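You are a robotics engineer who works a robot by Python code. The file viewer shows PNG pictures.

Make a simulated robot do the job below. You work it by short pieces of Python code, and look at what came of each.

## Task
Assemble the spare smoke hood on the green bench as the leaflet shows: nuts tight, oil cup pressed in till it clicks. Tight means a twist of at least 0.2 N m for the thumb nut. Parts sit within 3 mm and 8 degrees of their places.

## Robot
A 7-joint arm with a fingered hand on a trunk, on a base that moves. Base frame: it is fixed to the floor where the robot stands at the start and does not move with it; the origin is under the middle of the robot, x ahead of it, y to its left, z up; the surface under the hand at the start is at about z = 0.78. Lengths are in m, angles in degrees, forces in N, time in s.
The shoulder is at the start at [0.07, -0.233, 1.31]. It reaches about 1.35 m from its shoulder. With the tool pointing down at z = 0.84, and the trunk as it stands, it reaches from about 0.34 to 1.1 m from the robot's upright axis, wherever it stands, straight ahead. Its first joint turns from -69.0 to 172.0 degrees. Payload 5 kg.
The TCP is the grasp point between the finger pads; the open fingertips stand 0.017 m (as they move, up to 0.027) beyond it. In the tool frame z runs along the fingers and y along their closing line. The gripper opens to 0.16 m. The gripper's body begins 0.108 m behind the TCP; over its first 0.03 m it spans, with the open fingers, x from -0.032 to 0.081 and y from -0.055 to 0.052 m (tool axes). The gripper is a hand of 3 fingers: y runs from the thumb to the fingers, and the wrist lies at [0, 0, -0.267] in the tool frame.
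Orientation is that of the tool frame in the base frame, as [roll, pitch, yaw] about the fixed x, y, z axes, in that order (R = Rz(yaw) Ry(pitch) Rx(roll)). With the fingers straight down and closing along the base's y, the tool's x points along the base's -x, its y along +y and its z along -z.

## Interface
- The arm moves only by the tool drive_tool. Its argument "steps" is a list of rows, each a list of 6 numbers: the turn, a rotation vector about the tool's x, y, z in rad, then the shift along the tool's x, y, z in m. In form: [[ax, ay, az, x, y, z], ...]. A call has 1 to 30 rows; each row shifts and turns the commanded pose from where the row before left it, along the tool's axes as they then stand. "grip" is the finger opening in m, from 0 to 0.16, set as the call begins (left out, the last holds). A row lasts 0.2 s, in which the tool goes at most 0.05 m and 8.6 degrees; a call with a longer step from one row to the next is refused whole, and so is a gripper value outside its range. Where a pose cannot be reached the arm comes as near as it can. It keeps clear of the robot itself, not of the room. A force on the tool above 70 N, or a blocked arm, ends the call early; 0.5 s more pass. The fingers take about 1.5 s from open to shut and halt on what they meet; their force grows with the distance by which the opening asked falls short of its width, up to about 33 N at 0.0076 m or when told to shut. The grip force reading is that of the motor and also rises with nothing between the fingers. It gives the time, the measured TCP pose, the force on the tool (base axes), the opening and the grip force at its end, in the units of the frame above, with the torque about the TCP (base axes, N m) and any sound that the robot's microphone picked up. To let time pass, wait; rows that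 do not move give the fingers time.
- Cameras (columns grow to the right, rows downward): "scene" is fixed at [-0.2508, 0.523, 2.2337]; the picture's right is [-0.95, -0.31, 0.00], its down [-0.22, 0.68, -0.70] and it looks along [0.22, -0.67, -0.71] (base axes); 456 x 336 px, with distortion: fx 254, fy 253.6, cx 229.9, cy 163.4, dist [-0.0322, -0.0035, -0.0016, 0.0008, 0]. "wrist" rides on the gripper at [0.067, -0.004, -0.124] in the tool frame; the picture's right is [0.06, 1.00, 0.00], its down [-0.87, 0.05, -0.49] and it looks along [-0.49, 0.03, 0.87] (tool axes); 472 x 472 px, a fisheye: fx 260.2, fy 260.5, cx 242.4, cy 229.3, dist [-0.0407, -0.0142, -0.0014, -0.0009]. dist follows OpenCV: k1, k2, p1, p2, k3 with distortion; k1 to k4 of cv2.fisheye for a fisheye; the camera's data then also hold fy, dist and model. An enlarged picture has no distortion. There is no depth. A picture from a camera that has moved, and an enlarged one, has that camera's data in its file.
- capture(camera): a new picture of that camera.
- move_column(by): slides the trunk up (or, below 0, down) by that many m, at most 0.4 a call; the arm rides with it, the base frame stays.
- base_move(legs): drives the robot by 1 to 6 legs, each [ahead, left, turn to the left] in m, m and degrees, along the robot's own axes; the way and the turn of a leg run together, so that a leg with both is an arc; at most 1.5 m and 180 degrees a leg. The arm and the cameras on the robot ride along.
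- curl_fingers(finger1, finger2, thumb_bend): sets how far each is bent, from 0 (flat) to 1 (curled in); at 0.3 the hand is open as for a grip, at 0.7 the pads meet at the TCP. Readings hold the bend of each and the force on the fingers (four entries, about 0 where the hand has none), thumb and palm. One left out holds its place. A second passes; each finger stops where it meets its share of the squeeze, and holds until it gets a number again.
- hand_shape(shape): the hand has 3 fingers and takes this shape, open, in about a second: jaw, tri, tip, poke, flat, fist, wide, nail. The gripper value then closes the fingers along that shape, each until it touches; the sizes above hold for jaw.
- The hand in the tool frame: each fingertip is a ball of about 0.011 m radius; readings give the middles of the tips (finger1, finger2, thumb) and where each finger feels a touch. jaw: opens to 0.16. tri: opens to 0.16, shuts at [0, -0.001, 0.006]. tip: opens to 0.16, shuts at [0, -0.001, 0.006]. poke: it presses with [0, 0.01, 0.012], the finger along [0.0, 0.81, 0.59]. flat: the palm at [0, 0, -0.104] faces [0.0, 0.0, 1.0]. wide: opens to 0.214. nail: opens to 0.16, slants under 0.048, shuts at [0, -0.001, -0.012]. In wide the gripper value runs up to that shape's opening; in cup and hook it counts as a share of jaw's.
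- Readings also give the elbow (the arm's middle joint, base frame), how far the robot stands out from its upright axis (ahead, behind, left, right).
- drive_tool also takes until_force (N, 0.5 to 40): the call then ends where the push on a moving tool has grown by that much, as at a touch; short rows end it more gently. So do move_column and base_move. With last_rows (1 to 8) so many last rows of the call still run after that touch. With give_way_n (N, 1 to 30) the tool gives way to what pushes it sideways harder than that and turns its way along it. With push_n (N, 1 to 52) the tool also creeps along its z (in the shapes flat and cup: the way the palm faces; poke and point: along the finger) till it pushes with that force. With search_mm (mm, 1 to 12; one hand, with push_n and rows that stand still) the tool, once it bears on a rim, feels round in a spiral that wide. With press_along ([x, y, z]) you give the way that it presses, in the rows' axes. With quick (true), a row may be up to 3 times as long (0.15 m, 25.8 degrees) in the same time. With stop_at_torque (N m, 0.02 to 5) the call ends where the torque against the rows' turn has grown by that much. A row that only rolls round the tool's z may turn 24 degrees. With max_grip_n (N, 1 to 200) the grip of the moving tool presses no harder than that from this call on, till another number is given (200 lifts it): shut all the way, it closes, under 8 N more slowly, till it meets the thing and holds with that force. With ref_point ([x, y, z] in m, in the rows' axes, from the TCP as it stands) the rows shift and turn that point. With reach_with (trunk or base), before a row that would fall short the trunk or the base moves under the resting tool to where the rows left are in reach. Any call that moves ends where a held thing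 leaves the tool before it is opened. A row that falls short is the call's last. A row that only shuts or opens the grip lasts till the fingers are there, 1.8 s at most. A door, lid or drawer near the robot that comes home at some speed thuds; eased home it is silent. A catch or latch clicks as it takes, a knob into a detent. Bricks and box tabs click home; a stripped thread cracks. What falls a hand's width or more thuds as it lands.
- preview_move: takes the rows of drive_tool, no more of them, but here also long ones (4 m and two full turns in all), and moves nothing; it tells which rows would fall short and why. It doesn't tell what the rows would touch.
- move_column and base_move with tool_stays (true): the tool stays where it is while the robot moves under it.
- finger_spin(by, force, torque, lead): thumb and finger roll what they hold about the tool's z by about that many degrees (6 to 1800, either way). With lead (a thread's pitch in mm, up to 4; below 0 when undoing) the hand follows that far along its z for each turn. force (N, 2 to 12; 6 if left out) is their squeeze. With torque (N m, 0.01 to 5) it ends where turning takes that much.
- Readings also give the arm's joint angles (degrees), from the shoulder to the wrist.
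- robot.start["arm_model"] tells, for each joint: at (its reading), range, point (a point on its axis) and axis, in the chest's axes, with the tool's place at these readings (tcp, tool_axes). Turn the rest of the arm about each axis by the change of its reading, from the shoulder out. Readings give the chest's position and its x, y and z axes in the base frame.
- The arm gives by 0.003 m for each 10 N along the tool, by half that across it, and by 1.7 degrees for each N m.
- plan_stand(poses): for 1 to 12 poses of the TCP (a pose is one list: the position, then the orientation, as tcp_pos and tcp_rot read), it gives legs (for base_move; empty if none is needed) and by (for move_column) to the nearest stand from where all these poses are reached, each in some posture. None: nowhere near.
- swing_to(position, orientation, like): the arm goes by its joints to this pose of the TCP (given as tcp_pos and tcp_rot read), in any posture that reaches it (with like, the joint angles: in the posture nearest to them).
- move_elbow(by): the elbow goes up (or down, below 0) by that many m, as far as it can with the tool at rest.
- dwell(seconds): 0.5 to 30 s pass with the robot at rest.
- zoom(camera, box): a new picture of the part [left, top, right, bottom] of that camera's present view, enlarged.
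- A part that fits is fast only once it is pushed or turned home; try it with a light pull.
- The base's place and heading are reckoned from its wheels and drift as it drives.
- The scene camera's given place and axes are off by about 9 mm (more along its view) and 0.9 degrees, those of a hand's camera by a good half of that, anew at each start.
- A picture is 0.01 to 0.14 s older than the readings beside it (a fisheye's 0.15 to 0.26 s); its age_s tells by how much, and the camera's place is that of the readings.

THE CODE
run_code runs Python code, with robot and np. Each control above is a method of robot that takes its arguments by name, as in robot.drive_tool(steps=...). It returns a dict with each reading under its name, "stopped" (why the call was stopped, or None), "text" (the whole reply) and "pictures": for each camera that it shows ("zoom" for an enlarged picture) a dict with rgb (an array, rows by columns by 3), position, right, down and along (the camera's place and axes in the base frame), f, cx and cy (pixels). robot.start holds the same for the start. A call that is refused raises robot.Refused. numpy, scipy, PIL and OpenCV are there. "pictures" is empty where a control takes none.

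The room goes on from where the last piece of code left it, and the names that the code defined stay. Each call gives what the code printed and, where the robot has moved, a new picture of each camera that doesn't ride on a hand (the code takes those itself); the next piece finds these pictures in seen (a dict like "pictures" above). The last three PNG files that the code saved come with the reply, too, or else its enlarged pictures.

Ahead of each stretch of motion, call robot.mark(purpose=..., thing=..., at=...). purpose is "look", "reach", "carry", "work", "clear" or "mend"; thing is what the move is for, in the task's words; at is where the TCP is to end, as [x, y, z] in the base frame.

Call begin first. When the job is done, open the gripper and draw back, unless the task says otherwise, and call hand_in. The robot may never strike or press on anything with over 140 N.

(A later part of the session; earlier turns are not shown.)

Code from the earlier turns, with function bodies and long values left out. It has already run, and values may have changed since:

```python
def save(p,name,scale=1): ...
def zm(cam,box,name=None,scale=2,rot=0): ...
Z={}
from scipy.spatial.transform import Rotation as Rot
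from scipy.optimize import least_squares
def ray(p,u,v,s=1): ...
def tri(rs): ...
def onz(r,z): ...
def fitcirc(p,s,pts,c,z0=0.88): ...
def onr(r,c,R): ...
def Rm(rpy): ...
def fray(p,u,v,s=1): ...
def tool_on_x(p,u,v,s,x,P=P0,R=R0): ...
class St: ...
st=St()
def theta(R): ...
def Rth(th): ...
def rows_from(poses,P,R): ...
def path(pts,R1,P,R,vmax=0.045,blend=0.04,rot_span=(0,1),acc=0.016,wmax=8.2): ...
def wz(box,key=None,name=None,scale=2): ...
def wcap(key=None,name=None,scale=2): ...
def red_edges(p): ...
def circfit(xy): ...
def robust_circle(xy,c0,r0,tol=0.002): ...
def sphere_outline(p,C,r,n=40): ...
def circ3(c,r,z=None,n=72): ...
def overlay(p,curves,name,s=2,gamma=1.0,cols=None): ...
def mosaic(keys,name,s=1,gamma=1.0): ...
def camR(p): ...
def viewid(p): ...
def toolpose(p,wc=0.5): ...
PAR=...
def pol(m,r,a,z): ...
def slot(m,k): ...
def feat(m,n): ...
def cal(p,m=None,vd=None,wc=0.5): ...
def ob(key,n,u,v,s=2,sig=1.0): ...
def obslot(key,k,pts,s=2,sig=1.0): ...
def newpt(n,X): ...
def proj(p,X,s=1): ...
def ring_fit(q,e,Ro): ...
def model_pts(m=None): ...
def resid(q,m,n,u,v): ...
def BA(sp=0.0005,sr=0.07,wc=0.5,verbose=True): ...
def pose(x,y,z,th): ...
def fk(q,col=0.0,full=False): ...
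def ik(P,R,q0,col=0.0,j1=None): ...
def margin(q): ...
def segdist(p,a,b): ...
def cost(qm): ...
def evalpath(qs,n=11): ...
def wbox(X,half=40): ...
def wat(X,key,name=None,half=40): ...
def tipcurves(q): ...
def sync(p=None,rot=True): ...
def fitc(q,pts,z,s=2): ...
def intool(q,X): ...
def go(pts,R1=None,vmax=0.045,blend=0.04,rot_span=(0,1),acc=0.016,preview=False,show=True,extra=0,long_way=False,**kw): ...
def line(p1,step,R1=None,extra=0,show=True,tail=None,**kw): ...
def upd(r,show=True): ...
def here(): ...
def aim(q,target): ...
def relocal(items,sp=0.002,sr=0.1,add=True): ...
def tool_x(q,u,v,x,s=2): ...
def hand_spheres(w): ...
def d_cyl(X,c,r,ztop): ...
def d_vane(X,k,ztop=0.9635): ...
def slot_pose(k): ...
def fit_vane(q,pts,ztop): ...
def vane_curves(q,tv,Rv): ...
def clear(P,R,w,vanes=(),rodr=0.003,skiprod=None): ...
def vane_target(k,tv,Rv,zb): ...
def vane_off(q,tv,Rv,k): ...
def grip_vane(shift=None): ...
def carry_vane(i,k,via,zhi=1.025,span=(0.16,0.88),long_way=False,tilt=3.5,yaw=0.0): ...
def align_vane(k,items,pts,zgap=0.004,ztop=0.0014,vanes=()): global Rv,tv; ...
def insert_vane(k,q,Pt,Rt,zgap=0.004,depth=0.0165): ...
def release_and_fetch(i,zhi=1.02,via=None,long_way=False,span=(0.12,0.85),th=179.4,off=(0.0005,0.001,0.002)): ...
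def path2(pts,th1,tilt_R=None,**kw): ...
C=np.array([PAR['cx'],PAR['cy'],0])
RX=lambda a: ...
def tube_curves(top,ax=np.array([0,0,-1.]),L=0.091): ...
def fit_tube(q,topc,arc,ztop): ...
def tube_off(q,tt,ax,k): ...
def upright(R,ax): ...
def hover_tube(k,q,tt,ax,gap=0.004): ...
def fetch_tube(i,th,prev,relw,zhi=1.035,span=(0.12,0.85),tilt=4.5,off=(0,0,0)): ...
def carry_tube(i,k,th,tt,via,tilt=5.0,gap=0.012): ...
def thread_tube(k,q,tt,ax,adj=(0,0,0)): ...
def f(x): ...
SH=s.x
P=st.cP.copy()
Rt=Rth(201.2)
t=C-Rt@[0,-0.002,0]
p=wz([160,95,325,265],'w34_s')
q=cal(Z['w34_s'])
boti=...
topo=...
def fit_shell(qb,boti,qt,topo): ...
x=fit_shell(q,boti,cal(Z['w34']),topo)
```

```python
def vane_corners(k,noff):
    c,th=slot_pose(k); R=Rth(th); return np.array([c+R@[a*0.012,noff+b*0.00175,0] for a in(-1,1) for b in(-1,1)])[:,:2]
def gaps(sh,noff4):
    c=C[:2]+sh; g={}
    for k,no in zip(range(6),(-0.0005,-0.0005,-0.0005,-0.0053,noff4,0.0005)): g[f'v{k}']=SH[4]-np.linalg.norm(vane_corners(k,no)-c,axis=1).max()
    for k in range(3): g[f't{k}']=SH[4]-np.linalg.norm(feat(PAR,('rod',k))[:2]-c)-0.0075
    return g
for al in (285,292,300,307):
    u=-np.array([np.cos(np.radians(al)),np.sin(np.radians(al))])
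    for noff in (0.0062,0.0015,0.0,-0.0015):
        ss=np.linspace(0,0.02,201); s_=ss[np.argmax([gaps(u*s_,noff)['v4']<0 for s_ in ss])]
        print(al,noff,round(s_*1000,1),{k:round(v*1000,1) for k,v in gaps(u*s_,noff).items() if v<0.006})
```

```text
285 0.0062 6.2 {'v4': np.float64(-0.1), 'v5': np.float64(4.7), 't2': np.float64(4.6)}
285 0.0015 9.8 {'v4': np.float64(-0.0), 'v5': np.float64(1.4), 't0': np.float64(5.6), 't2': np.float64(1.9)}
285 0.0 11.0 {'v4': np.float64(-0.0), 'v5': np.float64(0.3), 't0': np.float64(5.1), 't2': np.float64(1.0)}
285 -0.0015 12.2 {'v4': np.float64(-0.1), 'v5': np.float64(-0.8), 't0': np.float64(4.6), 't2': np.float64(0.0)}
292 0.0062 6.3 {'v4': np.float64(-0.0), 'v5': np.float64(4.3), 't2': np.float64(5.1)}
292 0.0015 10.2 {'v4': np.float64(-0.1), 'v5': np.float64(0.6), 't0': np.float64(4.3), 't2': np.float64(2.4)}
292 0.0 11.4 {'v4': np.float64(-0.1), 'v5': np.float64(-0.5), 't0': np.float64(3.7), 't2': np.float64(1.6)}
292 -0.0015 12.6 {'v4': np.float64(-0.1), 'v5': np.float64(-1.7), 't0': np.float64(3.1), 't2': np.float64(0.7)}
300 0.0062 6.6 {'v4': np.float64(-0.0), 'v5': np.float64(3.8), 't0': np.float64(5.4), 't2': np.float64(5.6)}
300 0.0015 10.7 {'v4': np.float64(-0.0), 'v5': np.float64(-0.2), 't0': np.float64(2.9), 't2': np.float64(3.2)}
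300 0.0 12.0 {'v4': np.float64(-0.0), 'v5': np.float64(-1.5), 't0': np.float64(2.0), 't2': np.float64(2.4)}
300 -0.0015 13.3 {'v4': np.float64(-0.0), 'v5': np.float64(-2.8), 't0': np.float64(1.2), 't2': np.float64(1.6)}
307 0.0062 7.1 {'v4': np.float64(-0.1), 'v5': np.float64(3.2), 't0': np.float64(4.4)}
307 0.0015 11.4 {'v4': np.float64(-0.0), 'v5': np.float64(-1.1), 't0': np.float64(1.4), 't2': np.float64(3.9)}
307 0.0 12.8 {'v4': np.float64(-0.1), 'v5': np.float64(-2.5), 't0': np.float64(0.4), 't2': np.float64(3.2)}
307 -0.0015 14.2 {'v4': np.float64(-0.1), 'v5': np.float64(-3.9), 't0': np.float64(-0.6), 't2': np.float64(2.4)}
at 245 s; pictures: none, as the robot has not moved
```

```python
n=np.array([x[3],x[4],1.]); n/=np.linalg.norm(n)
sb=intool(q,x[:3]); sax=q['tR'].T@(-n); print(sb,sax)
Rt=upright(q['tR'],sax); Rc=Rt@q['tR'].T@st.cR
u=-np.array([np.cos(np.radians(280)),np.sin(np.radians(280)),0])
def shell_cmd(sh,zb): return aim(q,C+sh+[0,0,zb]-Rt@sb)
a=shell_cmd(0.001*u,0.968); b=shell_cmd(0.003*u,0.953); c_=shell_cmd(0.0098*u,0.951)
robot.mark(purpose='mend',thing='leaning vane',at=[float(v) for v in c_])
go([a],Rc,acc=0.008,show=False)
r=line([b,c_],[0.005,0.0015],until_force=2.5,extra=2)
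p=wz([160,95,325,265],'w35_s'); q2=cal(p); print('shell bottom-centre',(q2['tP']+q2['tR']@sb-C)*1000); overlay(q2,model_pts(),'a.png',gamma=0.6)
```

```text
[ 0.0005 -0.0012  0.0682] [0.0162 0.0187 0.9997]
t=247.9 p=[0.6368, -0.323, 1.02] rot=[-178.8, 1.2] th=201.4 F=[0.0, 0.3, -4.1] T=[-0.04, 0.02, 0.02] w=0.1488 gf=17.8 j=[109, 54, -122, 121, -69, 1, -47]
   > mean force: [-0.01, 0.39, -4.16]
   > touch: [[0.0141, 0.0749, 0.0027], [-0.014, 0.075, 0.0014], [0.0006, -0.0796, -0.0111]]
   err mm [ 0.32  0.29 -0.04] deg [-0.23 -0.03  0.19]
shell bottom-centre [ -0.0438   9.4558 951.2639]
at 248 s; pictures: scene, a.png
```

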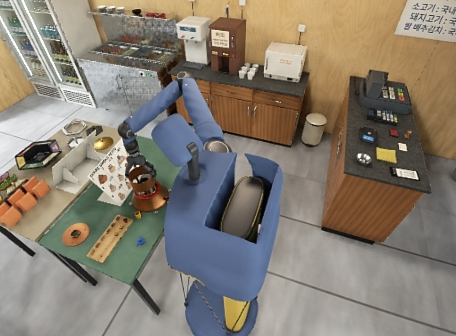

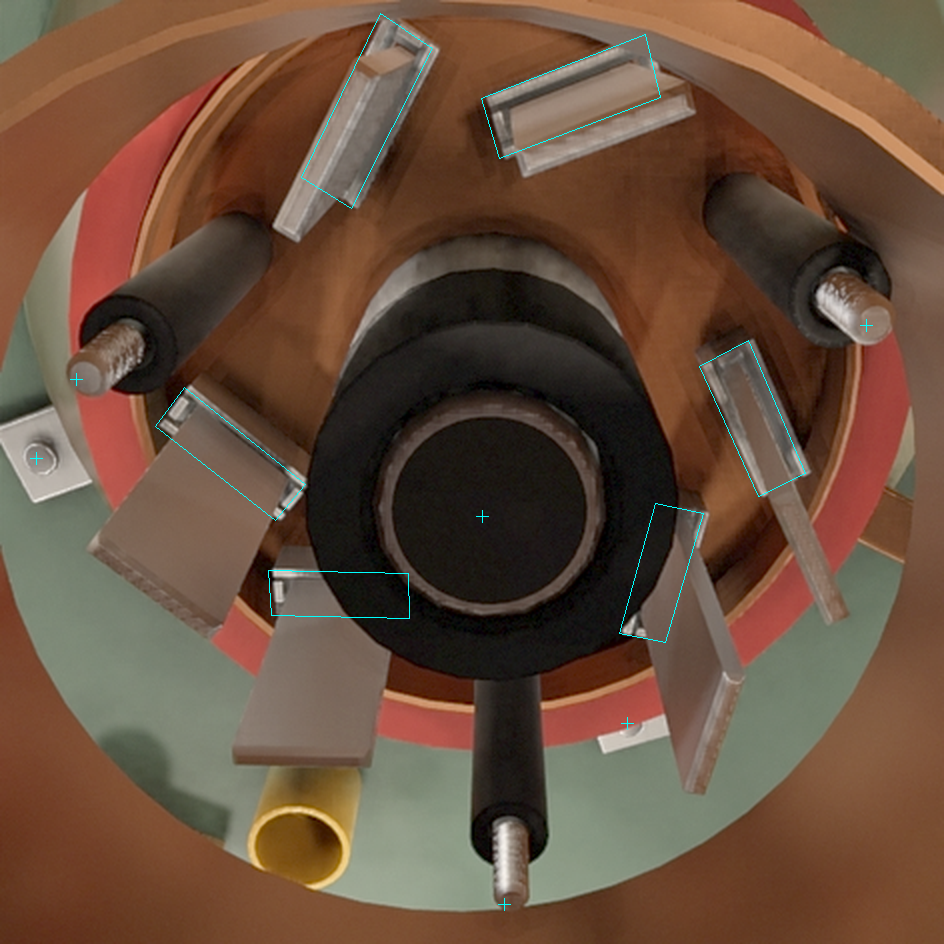

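```python
q=relocal([('w35_s',('rod',0),87,377),('w35_s',('rod',2),874,322),('w35_s',('rod',1),511,900),('w35_s',('bolt','C'),40,459),('w35_s','S5',[(385,17),(439,48),(356,207)]),('w35_s','S4',[(487,98),(503,160)]),('w35_s','S3',[(703,368),(753,343),(809,473)])])
for nm,pts in dict(S0=[(93,544),(214,632)],S1=[(234,757),(371,760)],S2=[(732,680),(696,790)],S3=[(775,497),(839,619)],S4=[(524,170),(692,106)],S5=[(357,66),(287,236)]).items():
    X=[onz(ray(q,*uv,2),0.9625) for uv in pts]; c,th=slot_pose(int(nm[1])); print(nm,[round(np.linalg.norm((x-C)[:2])*1000,1) for x in X],'top offset in slot axes',np.round(((X[0]+X[1])/2-c)@Rth(th)*1000,1)[:2])
print('shell bottom-centre',(q['tP']+q['tR']@sb-C)*1000)
overlay(q,[circ3(q['tP']+q['tR']@sb,SH[4])],'a.png',gamma=0.6,s=1)
```

```text
view shift mm [0.9  0.54 0.85] deg [-0.11 -0.    0.04] rms px 0.65
S0 [np.float64(61.9), np.float64(48.6)] top offset in slot axes [-0.3 -0.7]
S1 [np.float64(61.3), np.float64(48.1)] top offset in slot axes [ 0.6 -0.8]
S2 [np.float64(48.8), np.float64(61.0)] top offset in slot axes [ 0.7 -0.4]
S3 [np.float64(43.3), np.float64(58.3)] top offset in slot axes [ 1.2 -5.1]
S4 [np.float64(48.0), np.float64(61.3)] top offset in slot axes [ 0.2 -1.1]
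S5 [np.float64(62.5), np.float64(48.5)] top offset in slot axes [0.4 0.1]
shell bottom-centre [  0.8641   9.8682 952.1147]
at 248 s; pictures: a.png
```

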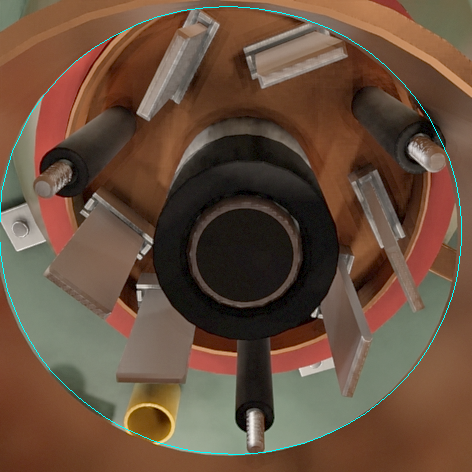

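```python
Rt=upright(q['tR'],sax); Rc=Rt@q['tR'].T@st.cR
a=shell_cmd(0*u,0.935); e_=shell_cmd(0*u,0.8985)
robot.mark(purpose='carry',thing='copper shell',at=[a[0],a[1],0.951])
go([a,e_],Rc,acc=0.010,extra=2,blend=0.01)
p=wz([130,85,355,310],'w36'); q=cal(p); print('shell bottom-centre',(q['tP']+q['tR']@sb-C)*1000)
overlay(q,model_pts()+[circ3(q['tP']+q['tR']@sb,SH[4]),circ3(C,0.0725,0.890)],'a.png',gamma=0.55)
```

```text
t=249.2 p=[0.6356, -0.3325, 0.966] rot=[-178.8, 1.3] th=201.4 F=[0.2, 0.1, -4.5] T=[-0.01, 0.03, 0.04] w=0.149 gf=18.4 j=[104, 54, -123, 119, -66, -3, -50]
   > mean force: [-0.17, 0.4, -4.18]
   > touch: [[0.0147, 0.0749, 0.0028], [-0.0141, 0.0747, 0.0015], [0.0012, -0.0793, -0.0106]]
   err mm [-0.11  0.48 -0.43] deg [ 0.01 -0.07  0.19]
shell bottom-centre [ -0.8644   0.3446 898.1888]
at 249 s; pictures: scene, a.png
```

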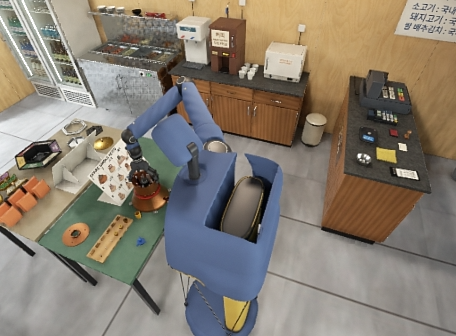

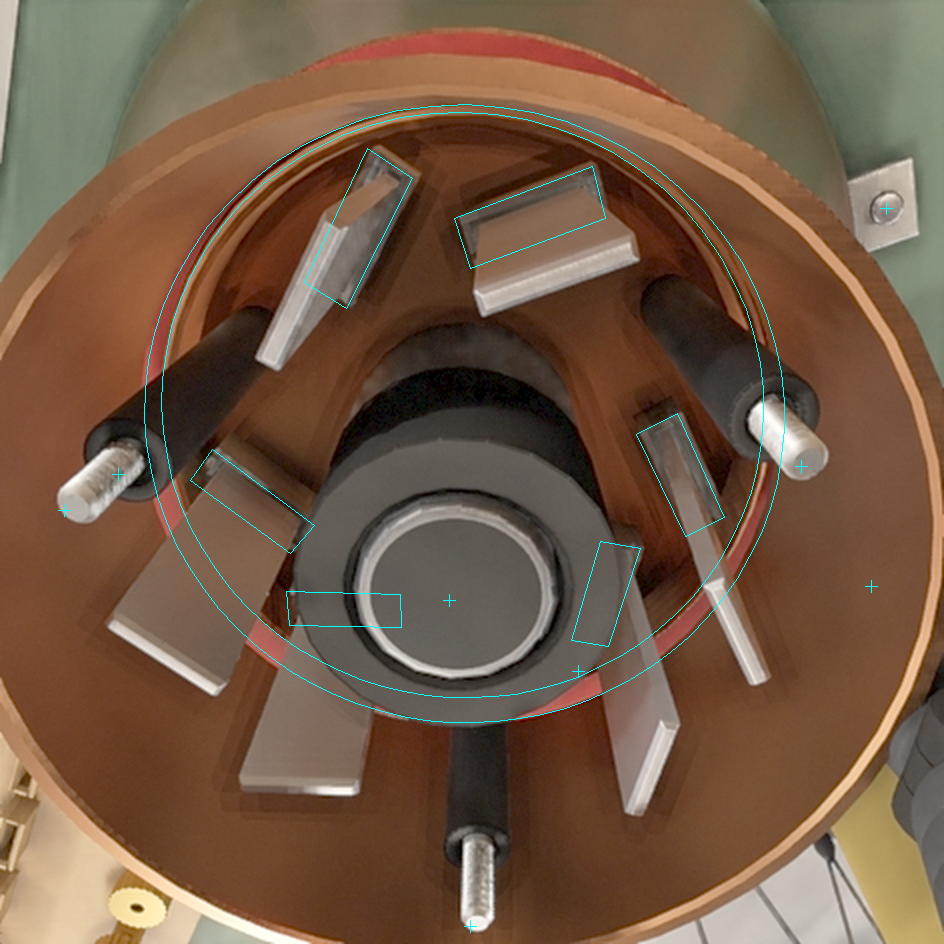

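```python
q=relocal([('w36',('rod',0),75,505),('w36',('rod',2),806,460),('w36',('rod',1),478,922),('w36',('bolt','A'),889,208),('w36','S5',[(373,146),(420,179)])])
d=q['tP']+q['tR']@sb-C; print(d*1000)
for nm,pts in dict(S3=[(713,588),(760,682)],S4=[(483,309),(636,253)]).items():
    X=[onz(ray(q,*uv,2),0.9625) for uv in pts]; c,th=slot_pose(int(nm[1])); print(nm,'top offset in slot axes',np.round(((X[0]+X[1])/2-c)@Rth(th)*1000,1)[:2])
t=st.cP-[d[0],d[1],0]
r=line([t+[0,0,-0.003],t+[0,0,-0.022]],[0.003,0.002],until_force=5)
p=wz([130,85,355,310],'w37'); q=cal(p); print('shell bottom-centre',(q['tP']+q['tR']@sb-C)*1000); save(p,'a.png',1); zm('scene',[125,165,175,205],'b.png',2);
```

```text
view shift mm [0.85 0.77 1.06] deg [-0.05 -0.04 -0.03] rms px 0.63
[  0.0399   1.0567 899.2448]
S3 top offset in slot axes [ 0.4 -5.1]
S4 top offset in slot axes [ 0.2 -1.2]
t=251.9 p=[0.6364, -0.3323, 0.9536] rot=[-178.9, 1.1] th=201.3 F=[-0.8, 0.5, -2.7] T=[-0.11, 0.08, 0.0] w=0.1488 gf=18.1 j=[103, 53, -124, 118, -64, -4, -50]
   > touch: [[0.0152, 0.0744, 0.0032], [-0.0144, 0.0737, 0.0024], [0.0009, -0.0808, -0.0101]]
   > stopped in row 11: touch
   err mm [ 0.73  1.73 -0.  ] deg [-0.21 -0.05  0.09]
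shell bottom-centre [ -0.3627   0.6634 885.3223]
at 252 s; pictures: scene, a.png, b.png
```

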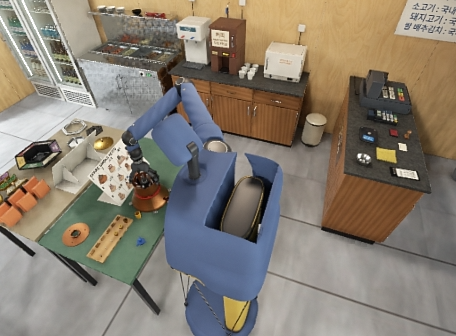

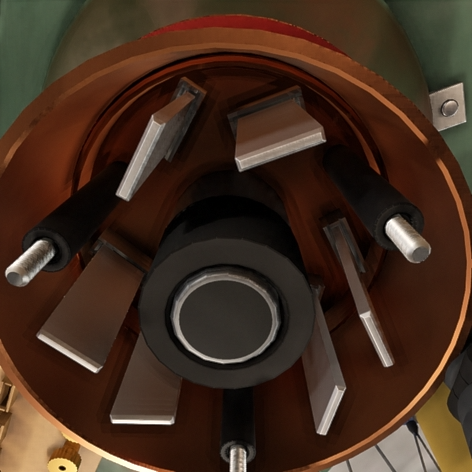

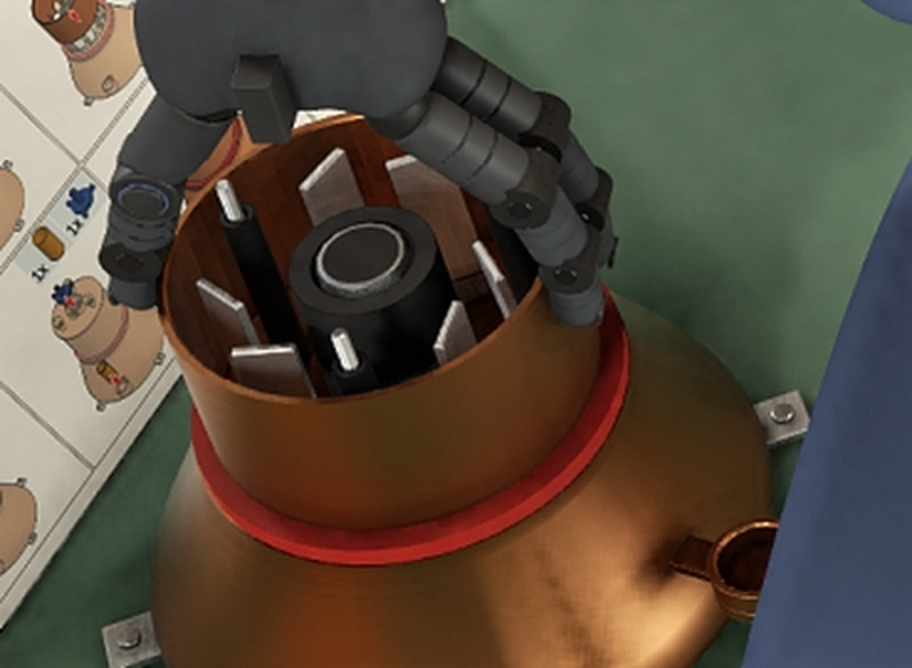

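```python
save(Z['w12_lid'],'a.png',2); save(Z['w18_lid'],'b.png',2)
```

```text
at 252 s; pictures: a.png, b.png
```

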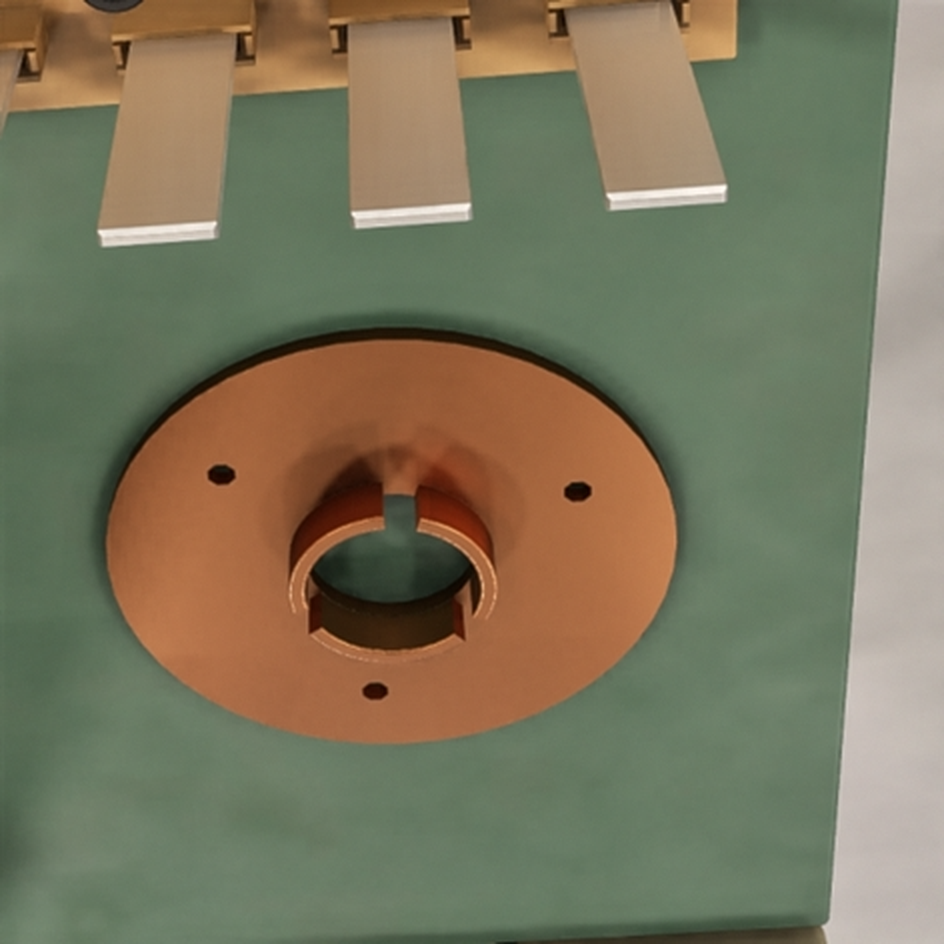

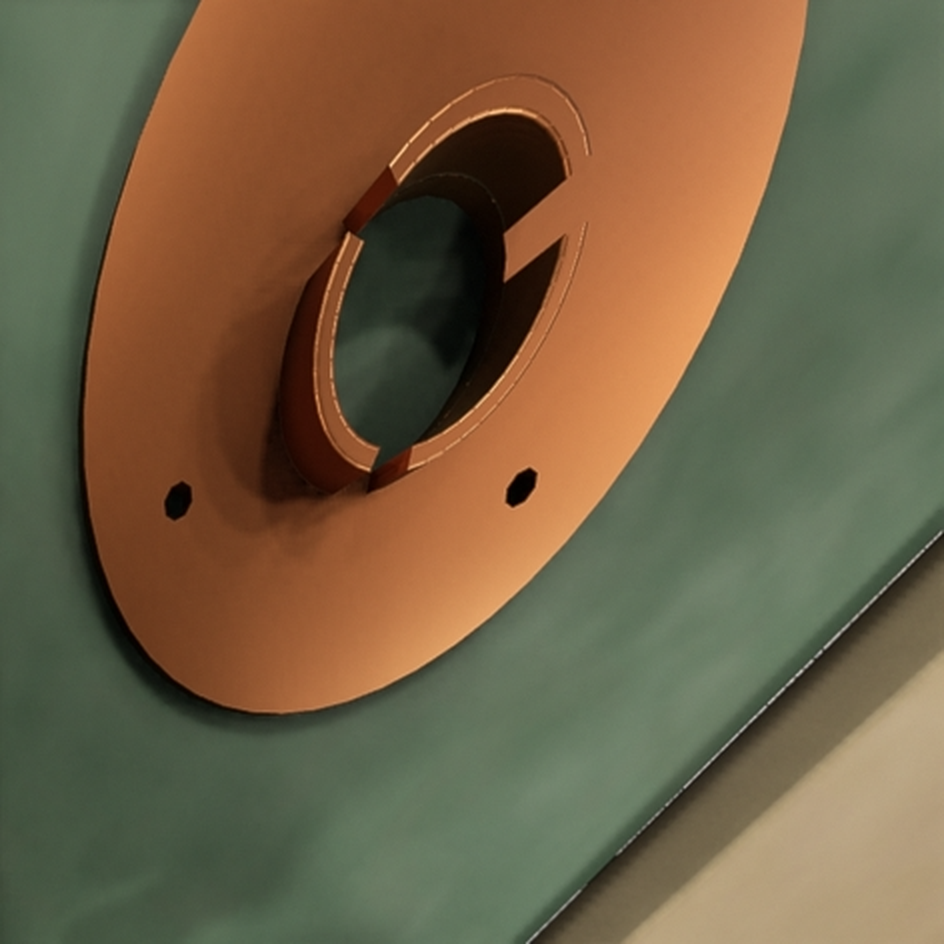

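```python
qa_=cal(Z['w12_lid']); qb_=cal(Z['w18_lid'])
print(tri([ray(qa_,221,474,2),ray(qb_,178,500,2)]),tri([ray(qa_,375,691,2),ray(qb_,521,487,2)]))
for zz in (0.784,):
    H=np.array([onz(ray(qa_,*uv,2),zz) for uv in((221,474),(578,491),(375,691))]); LC=H.mean(0); print(LC,[(round(np.linalg.norm(h-LC),4),round(np.degrees(np.arctan2(*(h-LC)[1::-1])),1)) for h in H])
    Hb=np.array([onz(ray(qb_,*uv,2),zz) for uv in((178,500),(521,487))]); print(H,Hb)
print('hole dia',np.linalg.norm(onz(ray(qa_,207,474,2),zz)-onz(ray(qa_,236,474,2),zz)))
print('rim',fitc(qa_,[(107,545),(677,540),(400,339),(395,743),(180,410),(600,400),(200,690),(590,688)],zz))
print('collar top',tri([ray(qa_,417,517,2),ray(qb_,391,167,2)]),tri([ray(qa_,384,515,2),ray(qb_,346,231,2)]))
for zz in (0.796,0.798,0.80): print(zz,fitc(qa_,[(289,590),(497,588),(384,515),(420,517),(390,663),(320,538),(470,541)],zz))
```

```text
(array([0.8971, 0.0418, 0.785 ]), [0.0002, 0.0002]) (array([0.991 , 0.0766, 0.7852]), [0.0004, 0.0004])
[0.9355 0.0864 0.784 ] [(np.float64(0.0581), np.float64(-129.7)), (np.float64(0.0582), np.float64(110.5)), (np.float64(0.0583), np.float64(-9.6))]
[[0.8984 0.0417 0.784 ]
 [0.9152 0.1409 0.784 ]
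 [0.993  0.0766 0.784 ]] [[0.8973 0.0421 0.784 ]
 [0.9915 0.077  0.784 ]]
hole dia 0.008106469193818288
rim (array([0.9357, 0.0871, 0.784 ]), np.float64(0.0820840413857093), np.float64(0.0005172857245313326))
collar top (array([0.907 , 0.0957, 0.7972]), [0.0004, 0.0004]) (array([0.9044, 0.0864, 0.7972]), [0.0003, 0.0003])
0.796 (array([0.9363, 0.0863, 0.796 ]), np.float64(0.029694927024998857), np.float64(0.00041714852196640765))
0.798 (array([0.934 , 0.0865, 0.798 ]), np.float64(0.02953979095188039), np.float64(0.00041496920077958497))
0.8 (array([0.9317, 0.0866, 0.8   ]), np.float64(0.029384654878755363), np.float64(0.0004127898795926953))
at 252 s; pictures: none, as the robot has not moved
```

```python
for ph in (36,38,40,42):
    print(ph,[{k:v for k,v in clear(C+[0,0,0.969+0.017],238.9-ph,w_).items() if k!='filter'} for w_ in (0.0375,0.044)])
LC=np.array([0.9345,0.0865,0]); P=st.cP.copy()
robot.mark(purpose='clear',thing='copper shell',at=[P[0],P[1],1.02])
upd(robot.drive_tool(steps=[[0]*6],grip=0.175))
p=wz([95,55,390,350],'w38'); q=cal(p); overlay(q,[circ3(C,SH[3],0.9635),circ3(C,0.0725,0.890)],'b.png',gamma=0.6,s=1)
robot.mark(purpose='reach',thing='lid',at=[LC[0],LC[1],0.87])
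go([[P[0],P[1],1.03],[0.73,-0.08,1.02],LC+[0,0,0.93],LC+[0,0,0.875]],191.4,blend=[0.025,0.08,0.04],rot_span=(0.15,0.8),extra=2)
p=wz([130,70,355,295],'w39'); q=cal(p)
def lid_curves(c,ang,zp=0.7845):
    return [circ3(c,0.082,zp),circ3(c,0.0295,zp+0.0125)]+[circ3(c+0.058*np.array([np.cos(np.radians(ang+120*k)),np.sin(np.radians(ang+120*k)),0]),0.004,zp) for k in range(3)]
overlay(q,lid_curves(LC,-9.6),'a.png'); zm('scene',[125,165,175,205],'c.png',2);
```

```text
36 [{'rod2': 6.0}, {'rod2': 4.9}]
38 [{'rod2': 7.2}, {'rod2': 6.5}]
40 [{}, {'rod0': 7.3}]
42 [{}, {'rod0': 5.8}]
t=253.2 p=[0.6374, -0.332, 0.9531] rot=[-179.0, 1.2] th=201.4 F=[-0.7, 0.9, -0.2] T=[-0.01, -0.02, 0.02] w=0.1751 gf=0.2 j=[103, 53, -124, 118, -64, -4, -50]
   > mean force: [-0.62, 0.36, 0.07]
t=257.9 p=[0.9358, 0.0873, 0.8697] rot=[179.9, -0.3] th=191.6 F=[0.1, 0.6, 0.1] T=[-0.01, 0.03, -0.01] w=0.1754 gf=0.0 j=[88, -3, -120, 51, -65, 16, -44]
   > mean force: [0.15, 0.13, -0.06]
   err mm [ 1.3  0.8 -5.3] deg [-0.31  0.04  0.2 ]
at 258 s; pictures: scene, b.png, a.png, c.png
```

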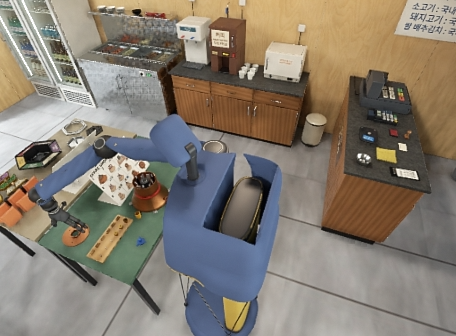

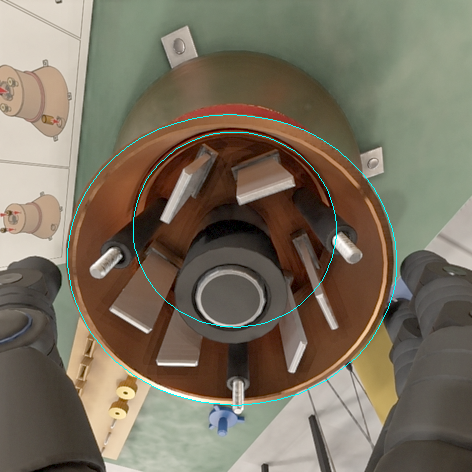

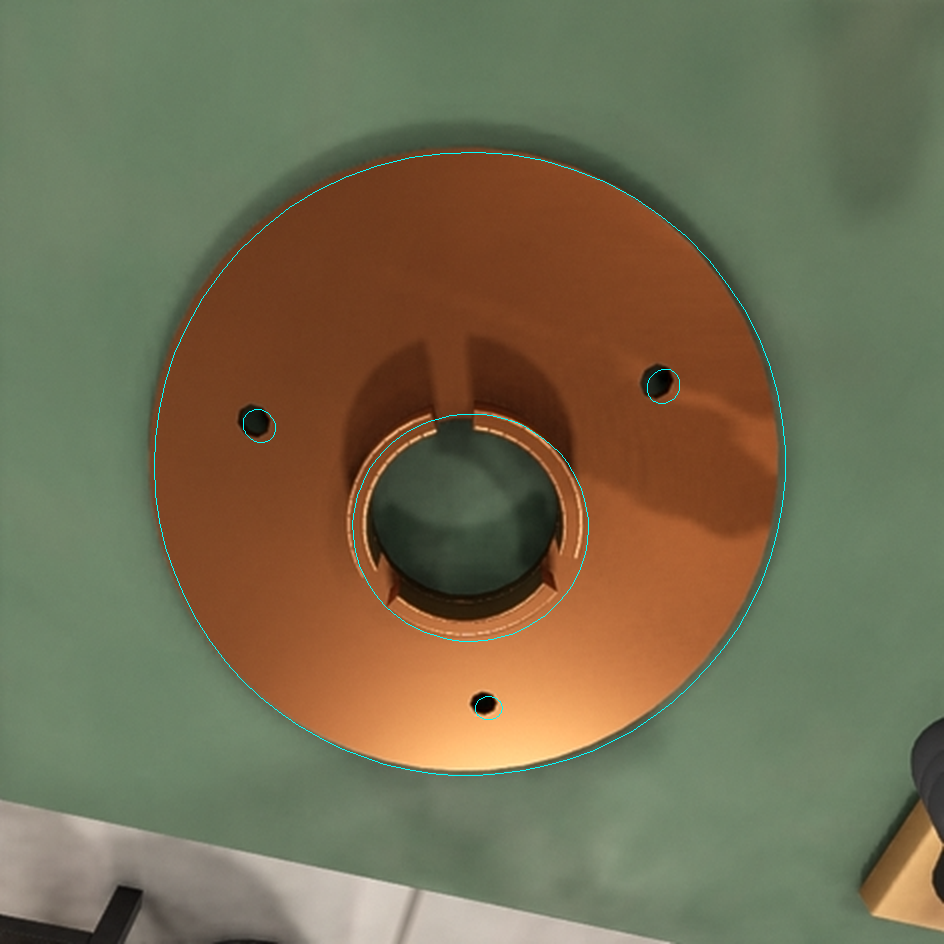

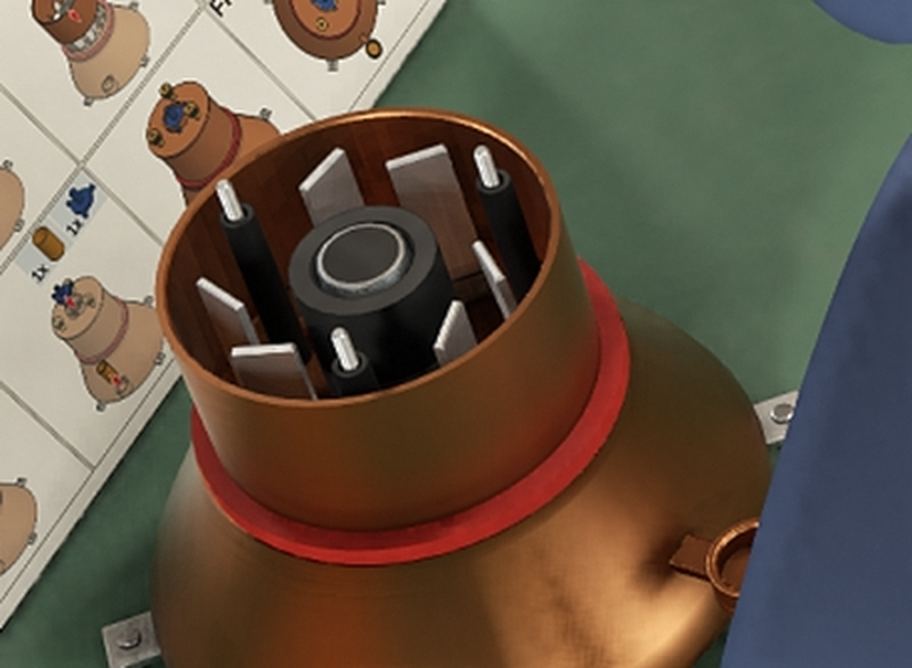

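```python
H=np.array([onz(ray(q,*uv,2),0.7845) for uv in((254,421),(658,381),(484,703))]); LC=H.mean(0)*[1,1,0]; print(LC,[(round(np.linalg.norm((h-LC)[:2]),4),round(np.degrees(np.arctan2(*(h-LC)[1::-1])),1)) for h in H])
robot.mark(purpose='reach',thing='lid',at=[LC[0],LC[1],0.802])
t=aim(q,LC-q['tR']@[0,0.0005,0]+[0,0,0.815])
go([t],grip=0.072,vmax=0.012,acc=0.006,extra=2); print(st.r['fingertips'])
p=wz([150,110,340,300],'w40'); q=cal(p); print('lid centre in tool',intool(q,LC+[0,0,0.797]))
overlay(q,lid_curves(LC,-9.6)+tipcurves(q),'a.png',s=1)
```

```text
[0.9362 0.0855 0.    ] [(np.float64(0.0577), np.float64(-9.5)), (np.float64(0.0578), np.float64(-129.7)), (np.float64(0.0576), np.float64(110.4))]
t=260.2 p=[0.9351, 0.0836, 0.8152] rot=[179.9, -0.3] th=191.6 F=[-0.5, 0.5, -0.5] T=[0.0, 0.0, 0.02] w=0.0713 gf=0.1 j=[85, -4, -123, 47, -62, 17, -44]
   > mean force: [-0.42, 0.01, 0.19]
   err mm [-1.09 -0.62 -4.6 ] deg [-0.31  0.04  0.2 ]
[[0.016, 0.0427, 0.006], [-0.0157, 0.0425, 0.0059], [-0.0001, -0.0507, 0.005]]
lid centre in tool [-0.0009 -0.0025  0.0179]
at 260 s; pictures: scene, a.png
```

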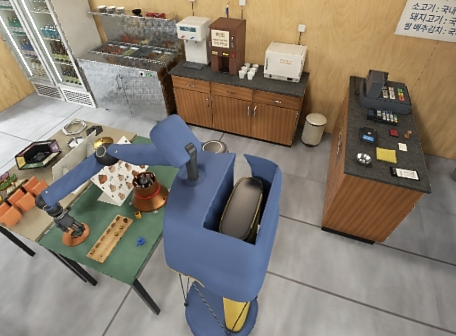

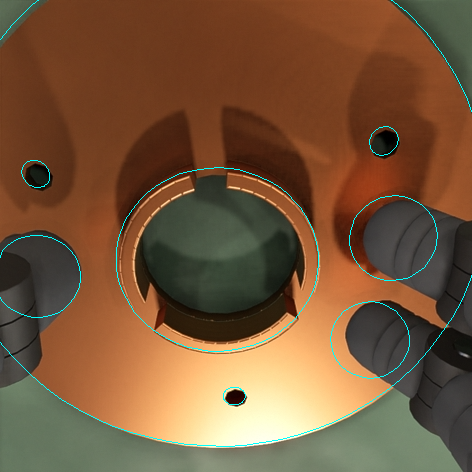

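```python
t=st.cP+st.cR@[-0.0008,-0.0018,0]
r=line([t+[0,0,-0.007],t+[0,0,-0.017]],[0.004,0.0015],until_force=2)
st.cP[2]=st.P[2]+0.0046
r=line([st.cP+[0,0,0.0008]],0.002,grip=0.03,max_grip_n=14,extra=4); print(r['fingertips'],r['finger forces'])
p=wz([150,110,340,300],'w41'); q=cal(p); overlay(q,lid_curves(LC,-9.6)+tipcurves(q),'a.png',s=1)
```

```text
t=262.0 p=[0.9387, 0.0861, 0.8024] rot=[179.8, -0.3] th=191.6 F=[0.1, -0.2, 0.6] T=[0.0, 0.02, -0.01] w=0.0716 gf=0.1 j=[84, -5, -124, 45, -61, 18, -45]
   > stopped in row 7: touch
   err mm [ 0.91  0.74 -3.26] deg [-0.33  0.14  0.2 ]
t=263.7 p=[0.9382, 0.0858, 0.8053] rot=[179.9, -0.3] th=191.6 F=[0.9, -0.1, 0.0] T=[-0.02, 0.01, -0.01] w=0.0484 gf=13.9 j=[84, -5, -124, 45, -61, 17, -45]
   > mean force: [0.96, -0.34, 0.49]
   > touch: [[0.0121, 0.0285, 0.0075], [-0.0154, 0.0275, 0.0064], [-0.0015, -0.0271, 0.0055]]
   err mm [ 0.41  0.44 -2.5 ] deg [-0.31  0.04  0.2 ]
[[0.0146, 0.0352, 0.0059], [-0.0146, 0.0353, 0.0056], [0.0005, -0.0355, 0.0048]] [6.0, 6.6, 0.1, 0.0, 13.2, 0.0]
at 264 s; pictures: scene, a.png
```

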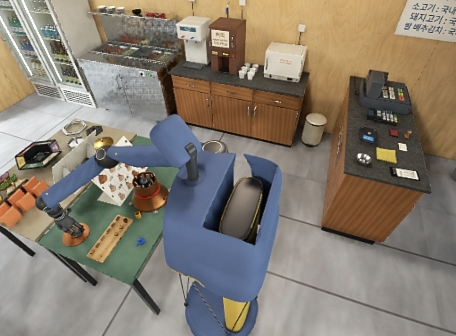

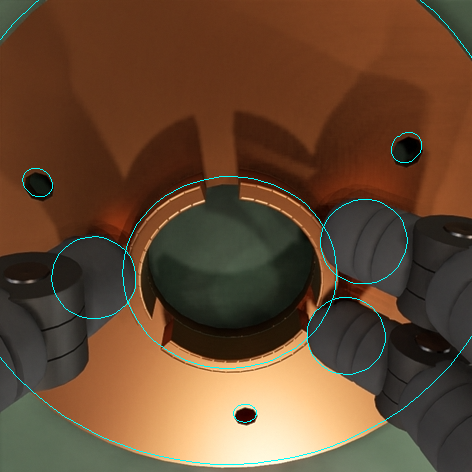

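```python
lt=intool(q,LC+[0,0,0.7845]); print(lt)
th=191.6+(PAR['phi']+9.6); Rt=Rth(th-0.2); t=C-Rt@lt; t[2]=0; P=st.cP.copy()
robot.mark(purpose='carry',thing='lid',at=[t[0],t[1],0.99])
go([[P[0],P[1],0.90],[0.73,-0.05,1.035],t+[0,0,1.045],t+[0,0,1.019]],Rt,blend=[0.04,0.09,0.02],rot_span=(0.2,0.8),extra=2,acc=0.008,vmax=0.04,max_grip_n=16)
p=wz([125,85,365,325],'w42'); q=cal(p); overlay(q,model_pts()[6:]+lid_curves(q['tP']+q['tR']@lt,PAR['phi'],(q['tP']+q['tR']@lt)[2]),'a.png'); zm('scene',[120,155,180,205],'b.png',2);
```

```text
[-0.0001  0.001   0.0204]
t=266.4 p=[0.7877, -0.0088, 0.9974] rot=[-179.5, -0.4] th=194.9 F=[0.3, 0.7, 0.2] T=[0.03, -0.02, -0.04] w=0.0255 gf=16.5 j=[100, 18, -114, 94, -69, 7, -29]
   > heard: thud
   > stopped in row 12: the held thing left the tool; the commanded pose is now the measured one
Traceback (most recent call last):
  File "code118", line 4, in <module>
    go([[P[0],P[1],0.90],[0.73,-0.05,1.035],t+[0,0,1.045],t+[0,0,1.019]],Rt,blend=[0.04,0.09,0.02],rot_span=(0.2,0.8),extra=2,acc=0.008,vmax=0.04,max_grip_n=16)
    ~~^^^^^^^^^^^^^^^^^^^^^^^^^^^^^^^^^^^^^^^^^^^^^^^^^^^^^^^^^^^^^^^^^^^^^^^^^^^^^^^^^^^^^^^^^^^^^^^^^^^^^^^^^^^^^^^^^^^^^^^^^^^^^^^^^^^^^^^^^^^^^^^^^^^^^^^^^^
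  File "code44", line 15, in go
    st.cP,st.cR=st.P.copy(),st.R.copy(); raise RuntimeError('stopped')
                                         ^^^^^^^^^^^^^^^^^^^^^^^^^^^^^
RuntimeError: stopped
at 267 s; pictures: scene
```

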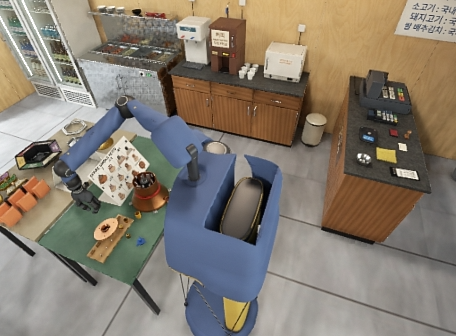

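```python
Z['s_fall']=zm('scene',[80,205,156,261],'a.png',2.2); wcap('w43','b.png')
```

```text
at 267 s; pictures: a.png, b.png
```

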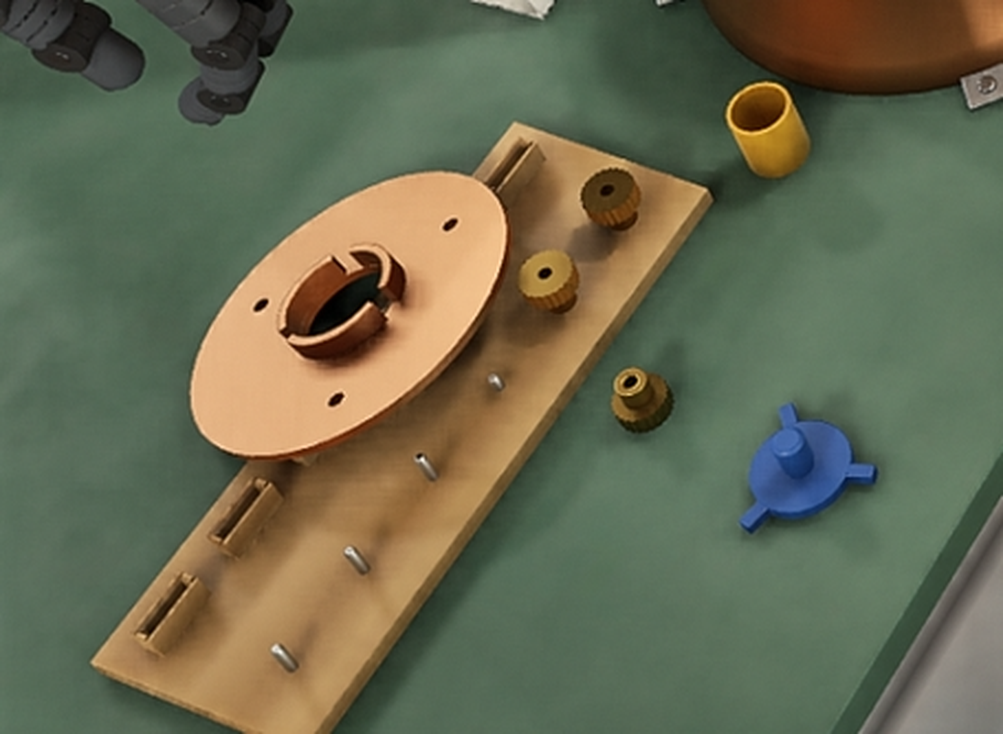

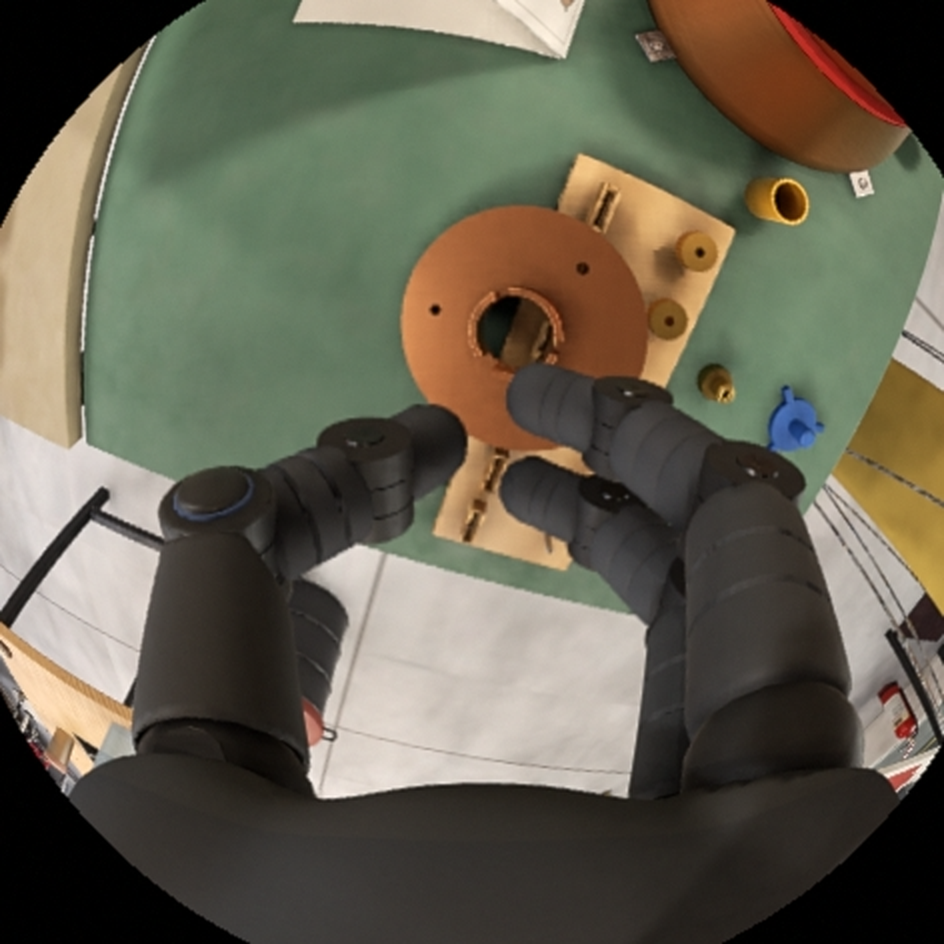

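```python
p=wz([195,95,330,230],'w43_lid','a.png'); p=wz([320,110,420,230],'w43_nut','b.png')
```

```text
at 267 s; pictures: a.png, b.png
```

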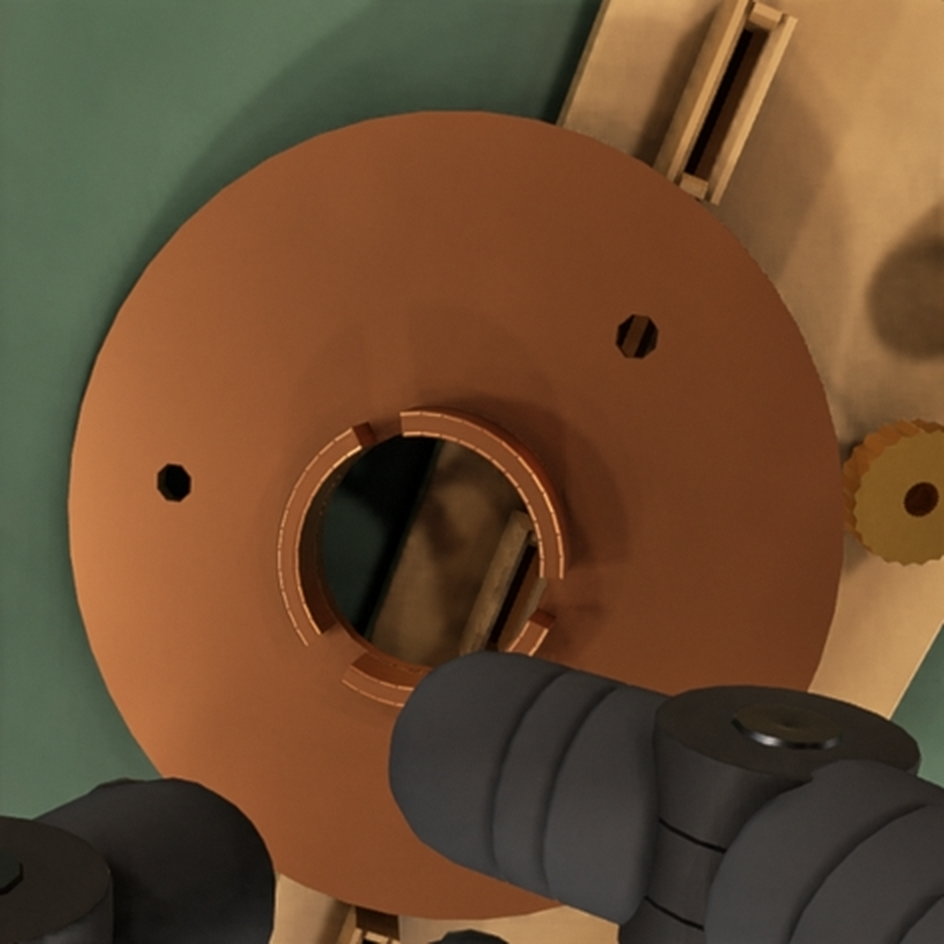

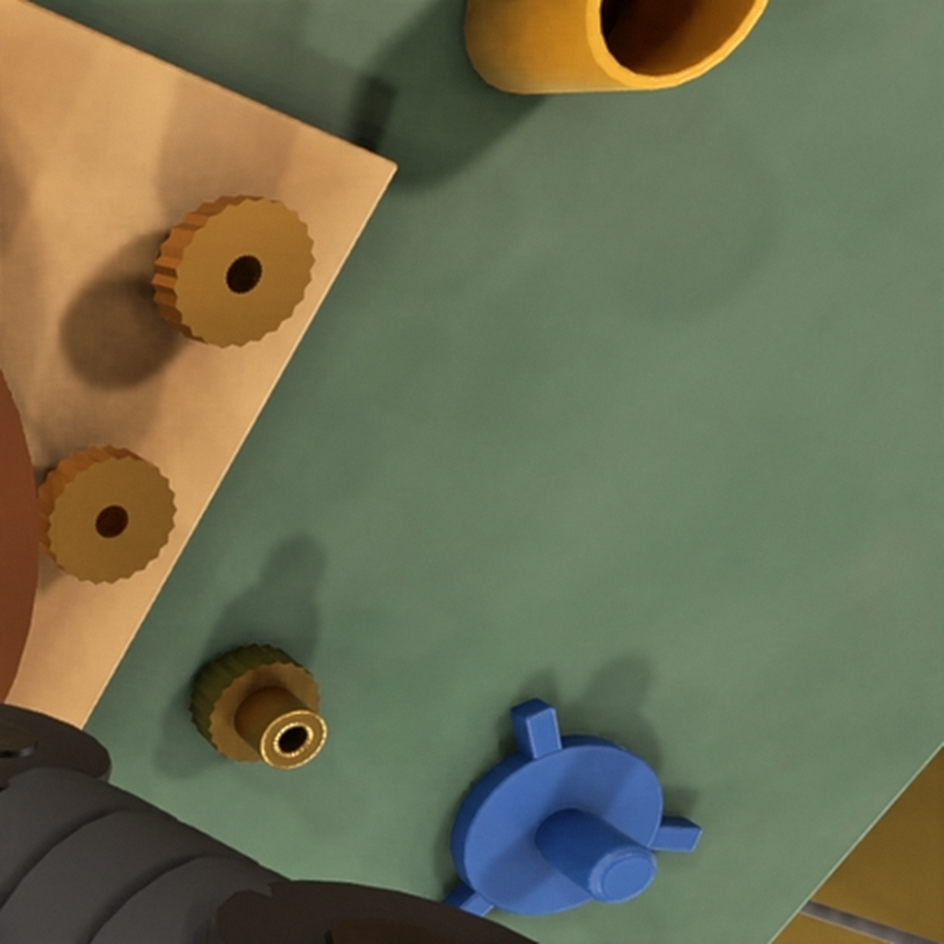

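```python
def lid_pt(c,Rl,r,a,h=0): return c+Rl@[r*np.cos(np.radians(a)),r*np.sin(np.radians(a)),h]
def fit_lid(q,rim,holes,collar,x0,hc=0.0125,Rc=0.029,zprior=None):
    def f(x):
        c=x[:3]; Rl=Rot.from_rotvec([x[3],x[4],0]).as_matrix()@Rot.from_euler('z',x[5]).as_matrix(); n=Rl[:,2]; r=[]
        for pts,cc,R in((rim,c,0.082),(collar,c+n*hc,Rc)):
            for uv in pts:
                o,d=ray(q,*uv,2); X=o+d*((cc-o)@n)/(d@n); r.append((np.linalg.norm(X-cc)-R)/0.0003)
        for k,uv in holes.items(): r+=list((proj(q,lid_pt(c,Rl,0.058,120*k),2)[0]-uv)/1.5)
        return np.array(r)
    s=least_squares(f,x0,x_scale=[1e-3]*3+[0.01]*3); x=s.x
    Rl=Rot.from_rotvec([x[3],x[4],0]).as_matrix()@Rot.from_euler('z',x[5]).as_matrix(); print('lid',x[:3],'normal',Rl[:,2],'yaw',np.degrees(x[5]),'res',np.round(s.fun,1)); return x[:3],Rl
def lid_curves3(c,Rl,hc=0.0125,Rc=0.029):
    A=np.linspace(0,360,73)
    return [np.array([lid_pt(c,Rl,0.082,a) for a in A]),np.array([lid_pt(c,Rl,Rc,a,hc) for a in A])]+[np.array([lid_pt(lid_pt(c,Rl,0.058,120*k),Rl,0.004,a) for a in A]) for k in range(3)]
q=cal(Z['w43_lid'])
lc,Rl=fit_lid(q,[(69,500),(130,293),(260,165),(445,110),(640,160),(780,290),(843,520),(815,680),(450,919),(300,880),(130,740)],{0:(174,482),2:(637,336)},[(278,560),(300,480),(350,432),(430,411),(510,450),(562,545),(305,640),(375,700)],[0.765,0,0.803,0,0.25,0.1])
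print('lowest rim',min(lid_pt(lc,Rl,0.082,a,-0.0045)[2] for a in range(360)))
overlay(q,lid_curves3(lc,Rl),'a.png',s=1)
NUT3=onz(ray(cal(Z['w43_nut']),292,738,2),0.808); print('nut3',NUT3,onz(ray(cal(Z['w43_nut']),244,274,2),0.8184),onz(ray(cal(Z['w43_nut']),112,522,2),0.8184))
qn=cal(Z['w43_nut']); print('head dia',np.linalg.norm(onz(ray(qn,174,270,2),0.8184)-onz(ray(qn,315,270,2),0.8184)),'stem dia',np.linalg.norm(onz(ray(qn,259,738,2),0.808)-onz(ray(qn,327,738,2),0.808)))
```

```text
lid [ 0.7602 -0.0006  0.807 ] normal [ 0.2803 -0.0076  0.9599] yaw 6.604992209993782 res [-1.4 -0.9 -1.  -0.   0.   1.3 -1.3  1.3 -0.6 -3.2  3.7  1.3  0.4 -0.4  1.5 -0.9  0.8 -0.1  2.2 -0.5  0.5  0.2  0.5]
lowest rim 0.7796503012725698
nut3 [ 0.6054 -0.0122  0.808 ] [ 0.6729 -0.0943  0.8184] [ 0.6738 -0.0442  0.8184]
head dia 0.02711067397376106 stem dia 0.015724892807859183
at 267 s; pictures: a.png
```

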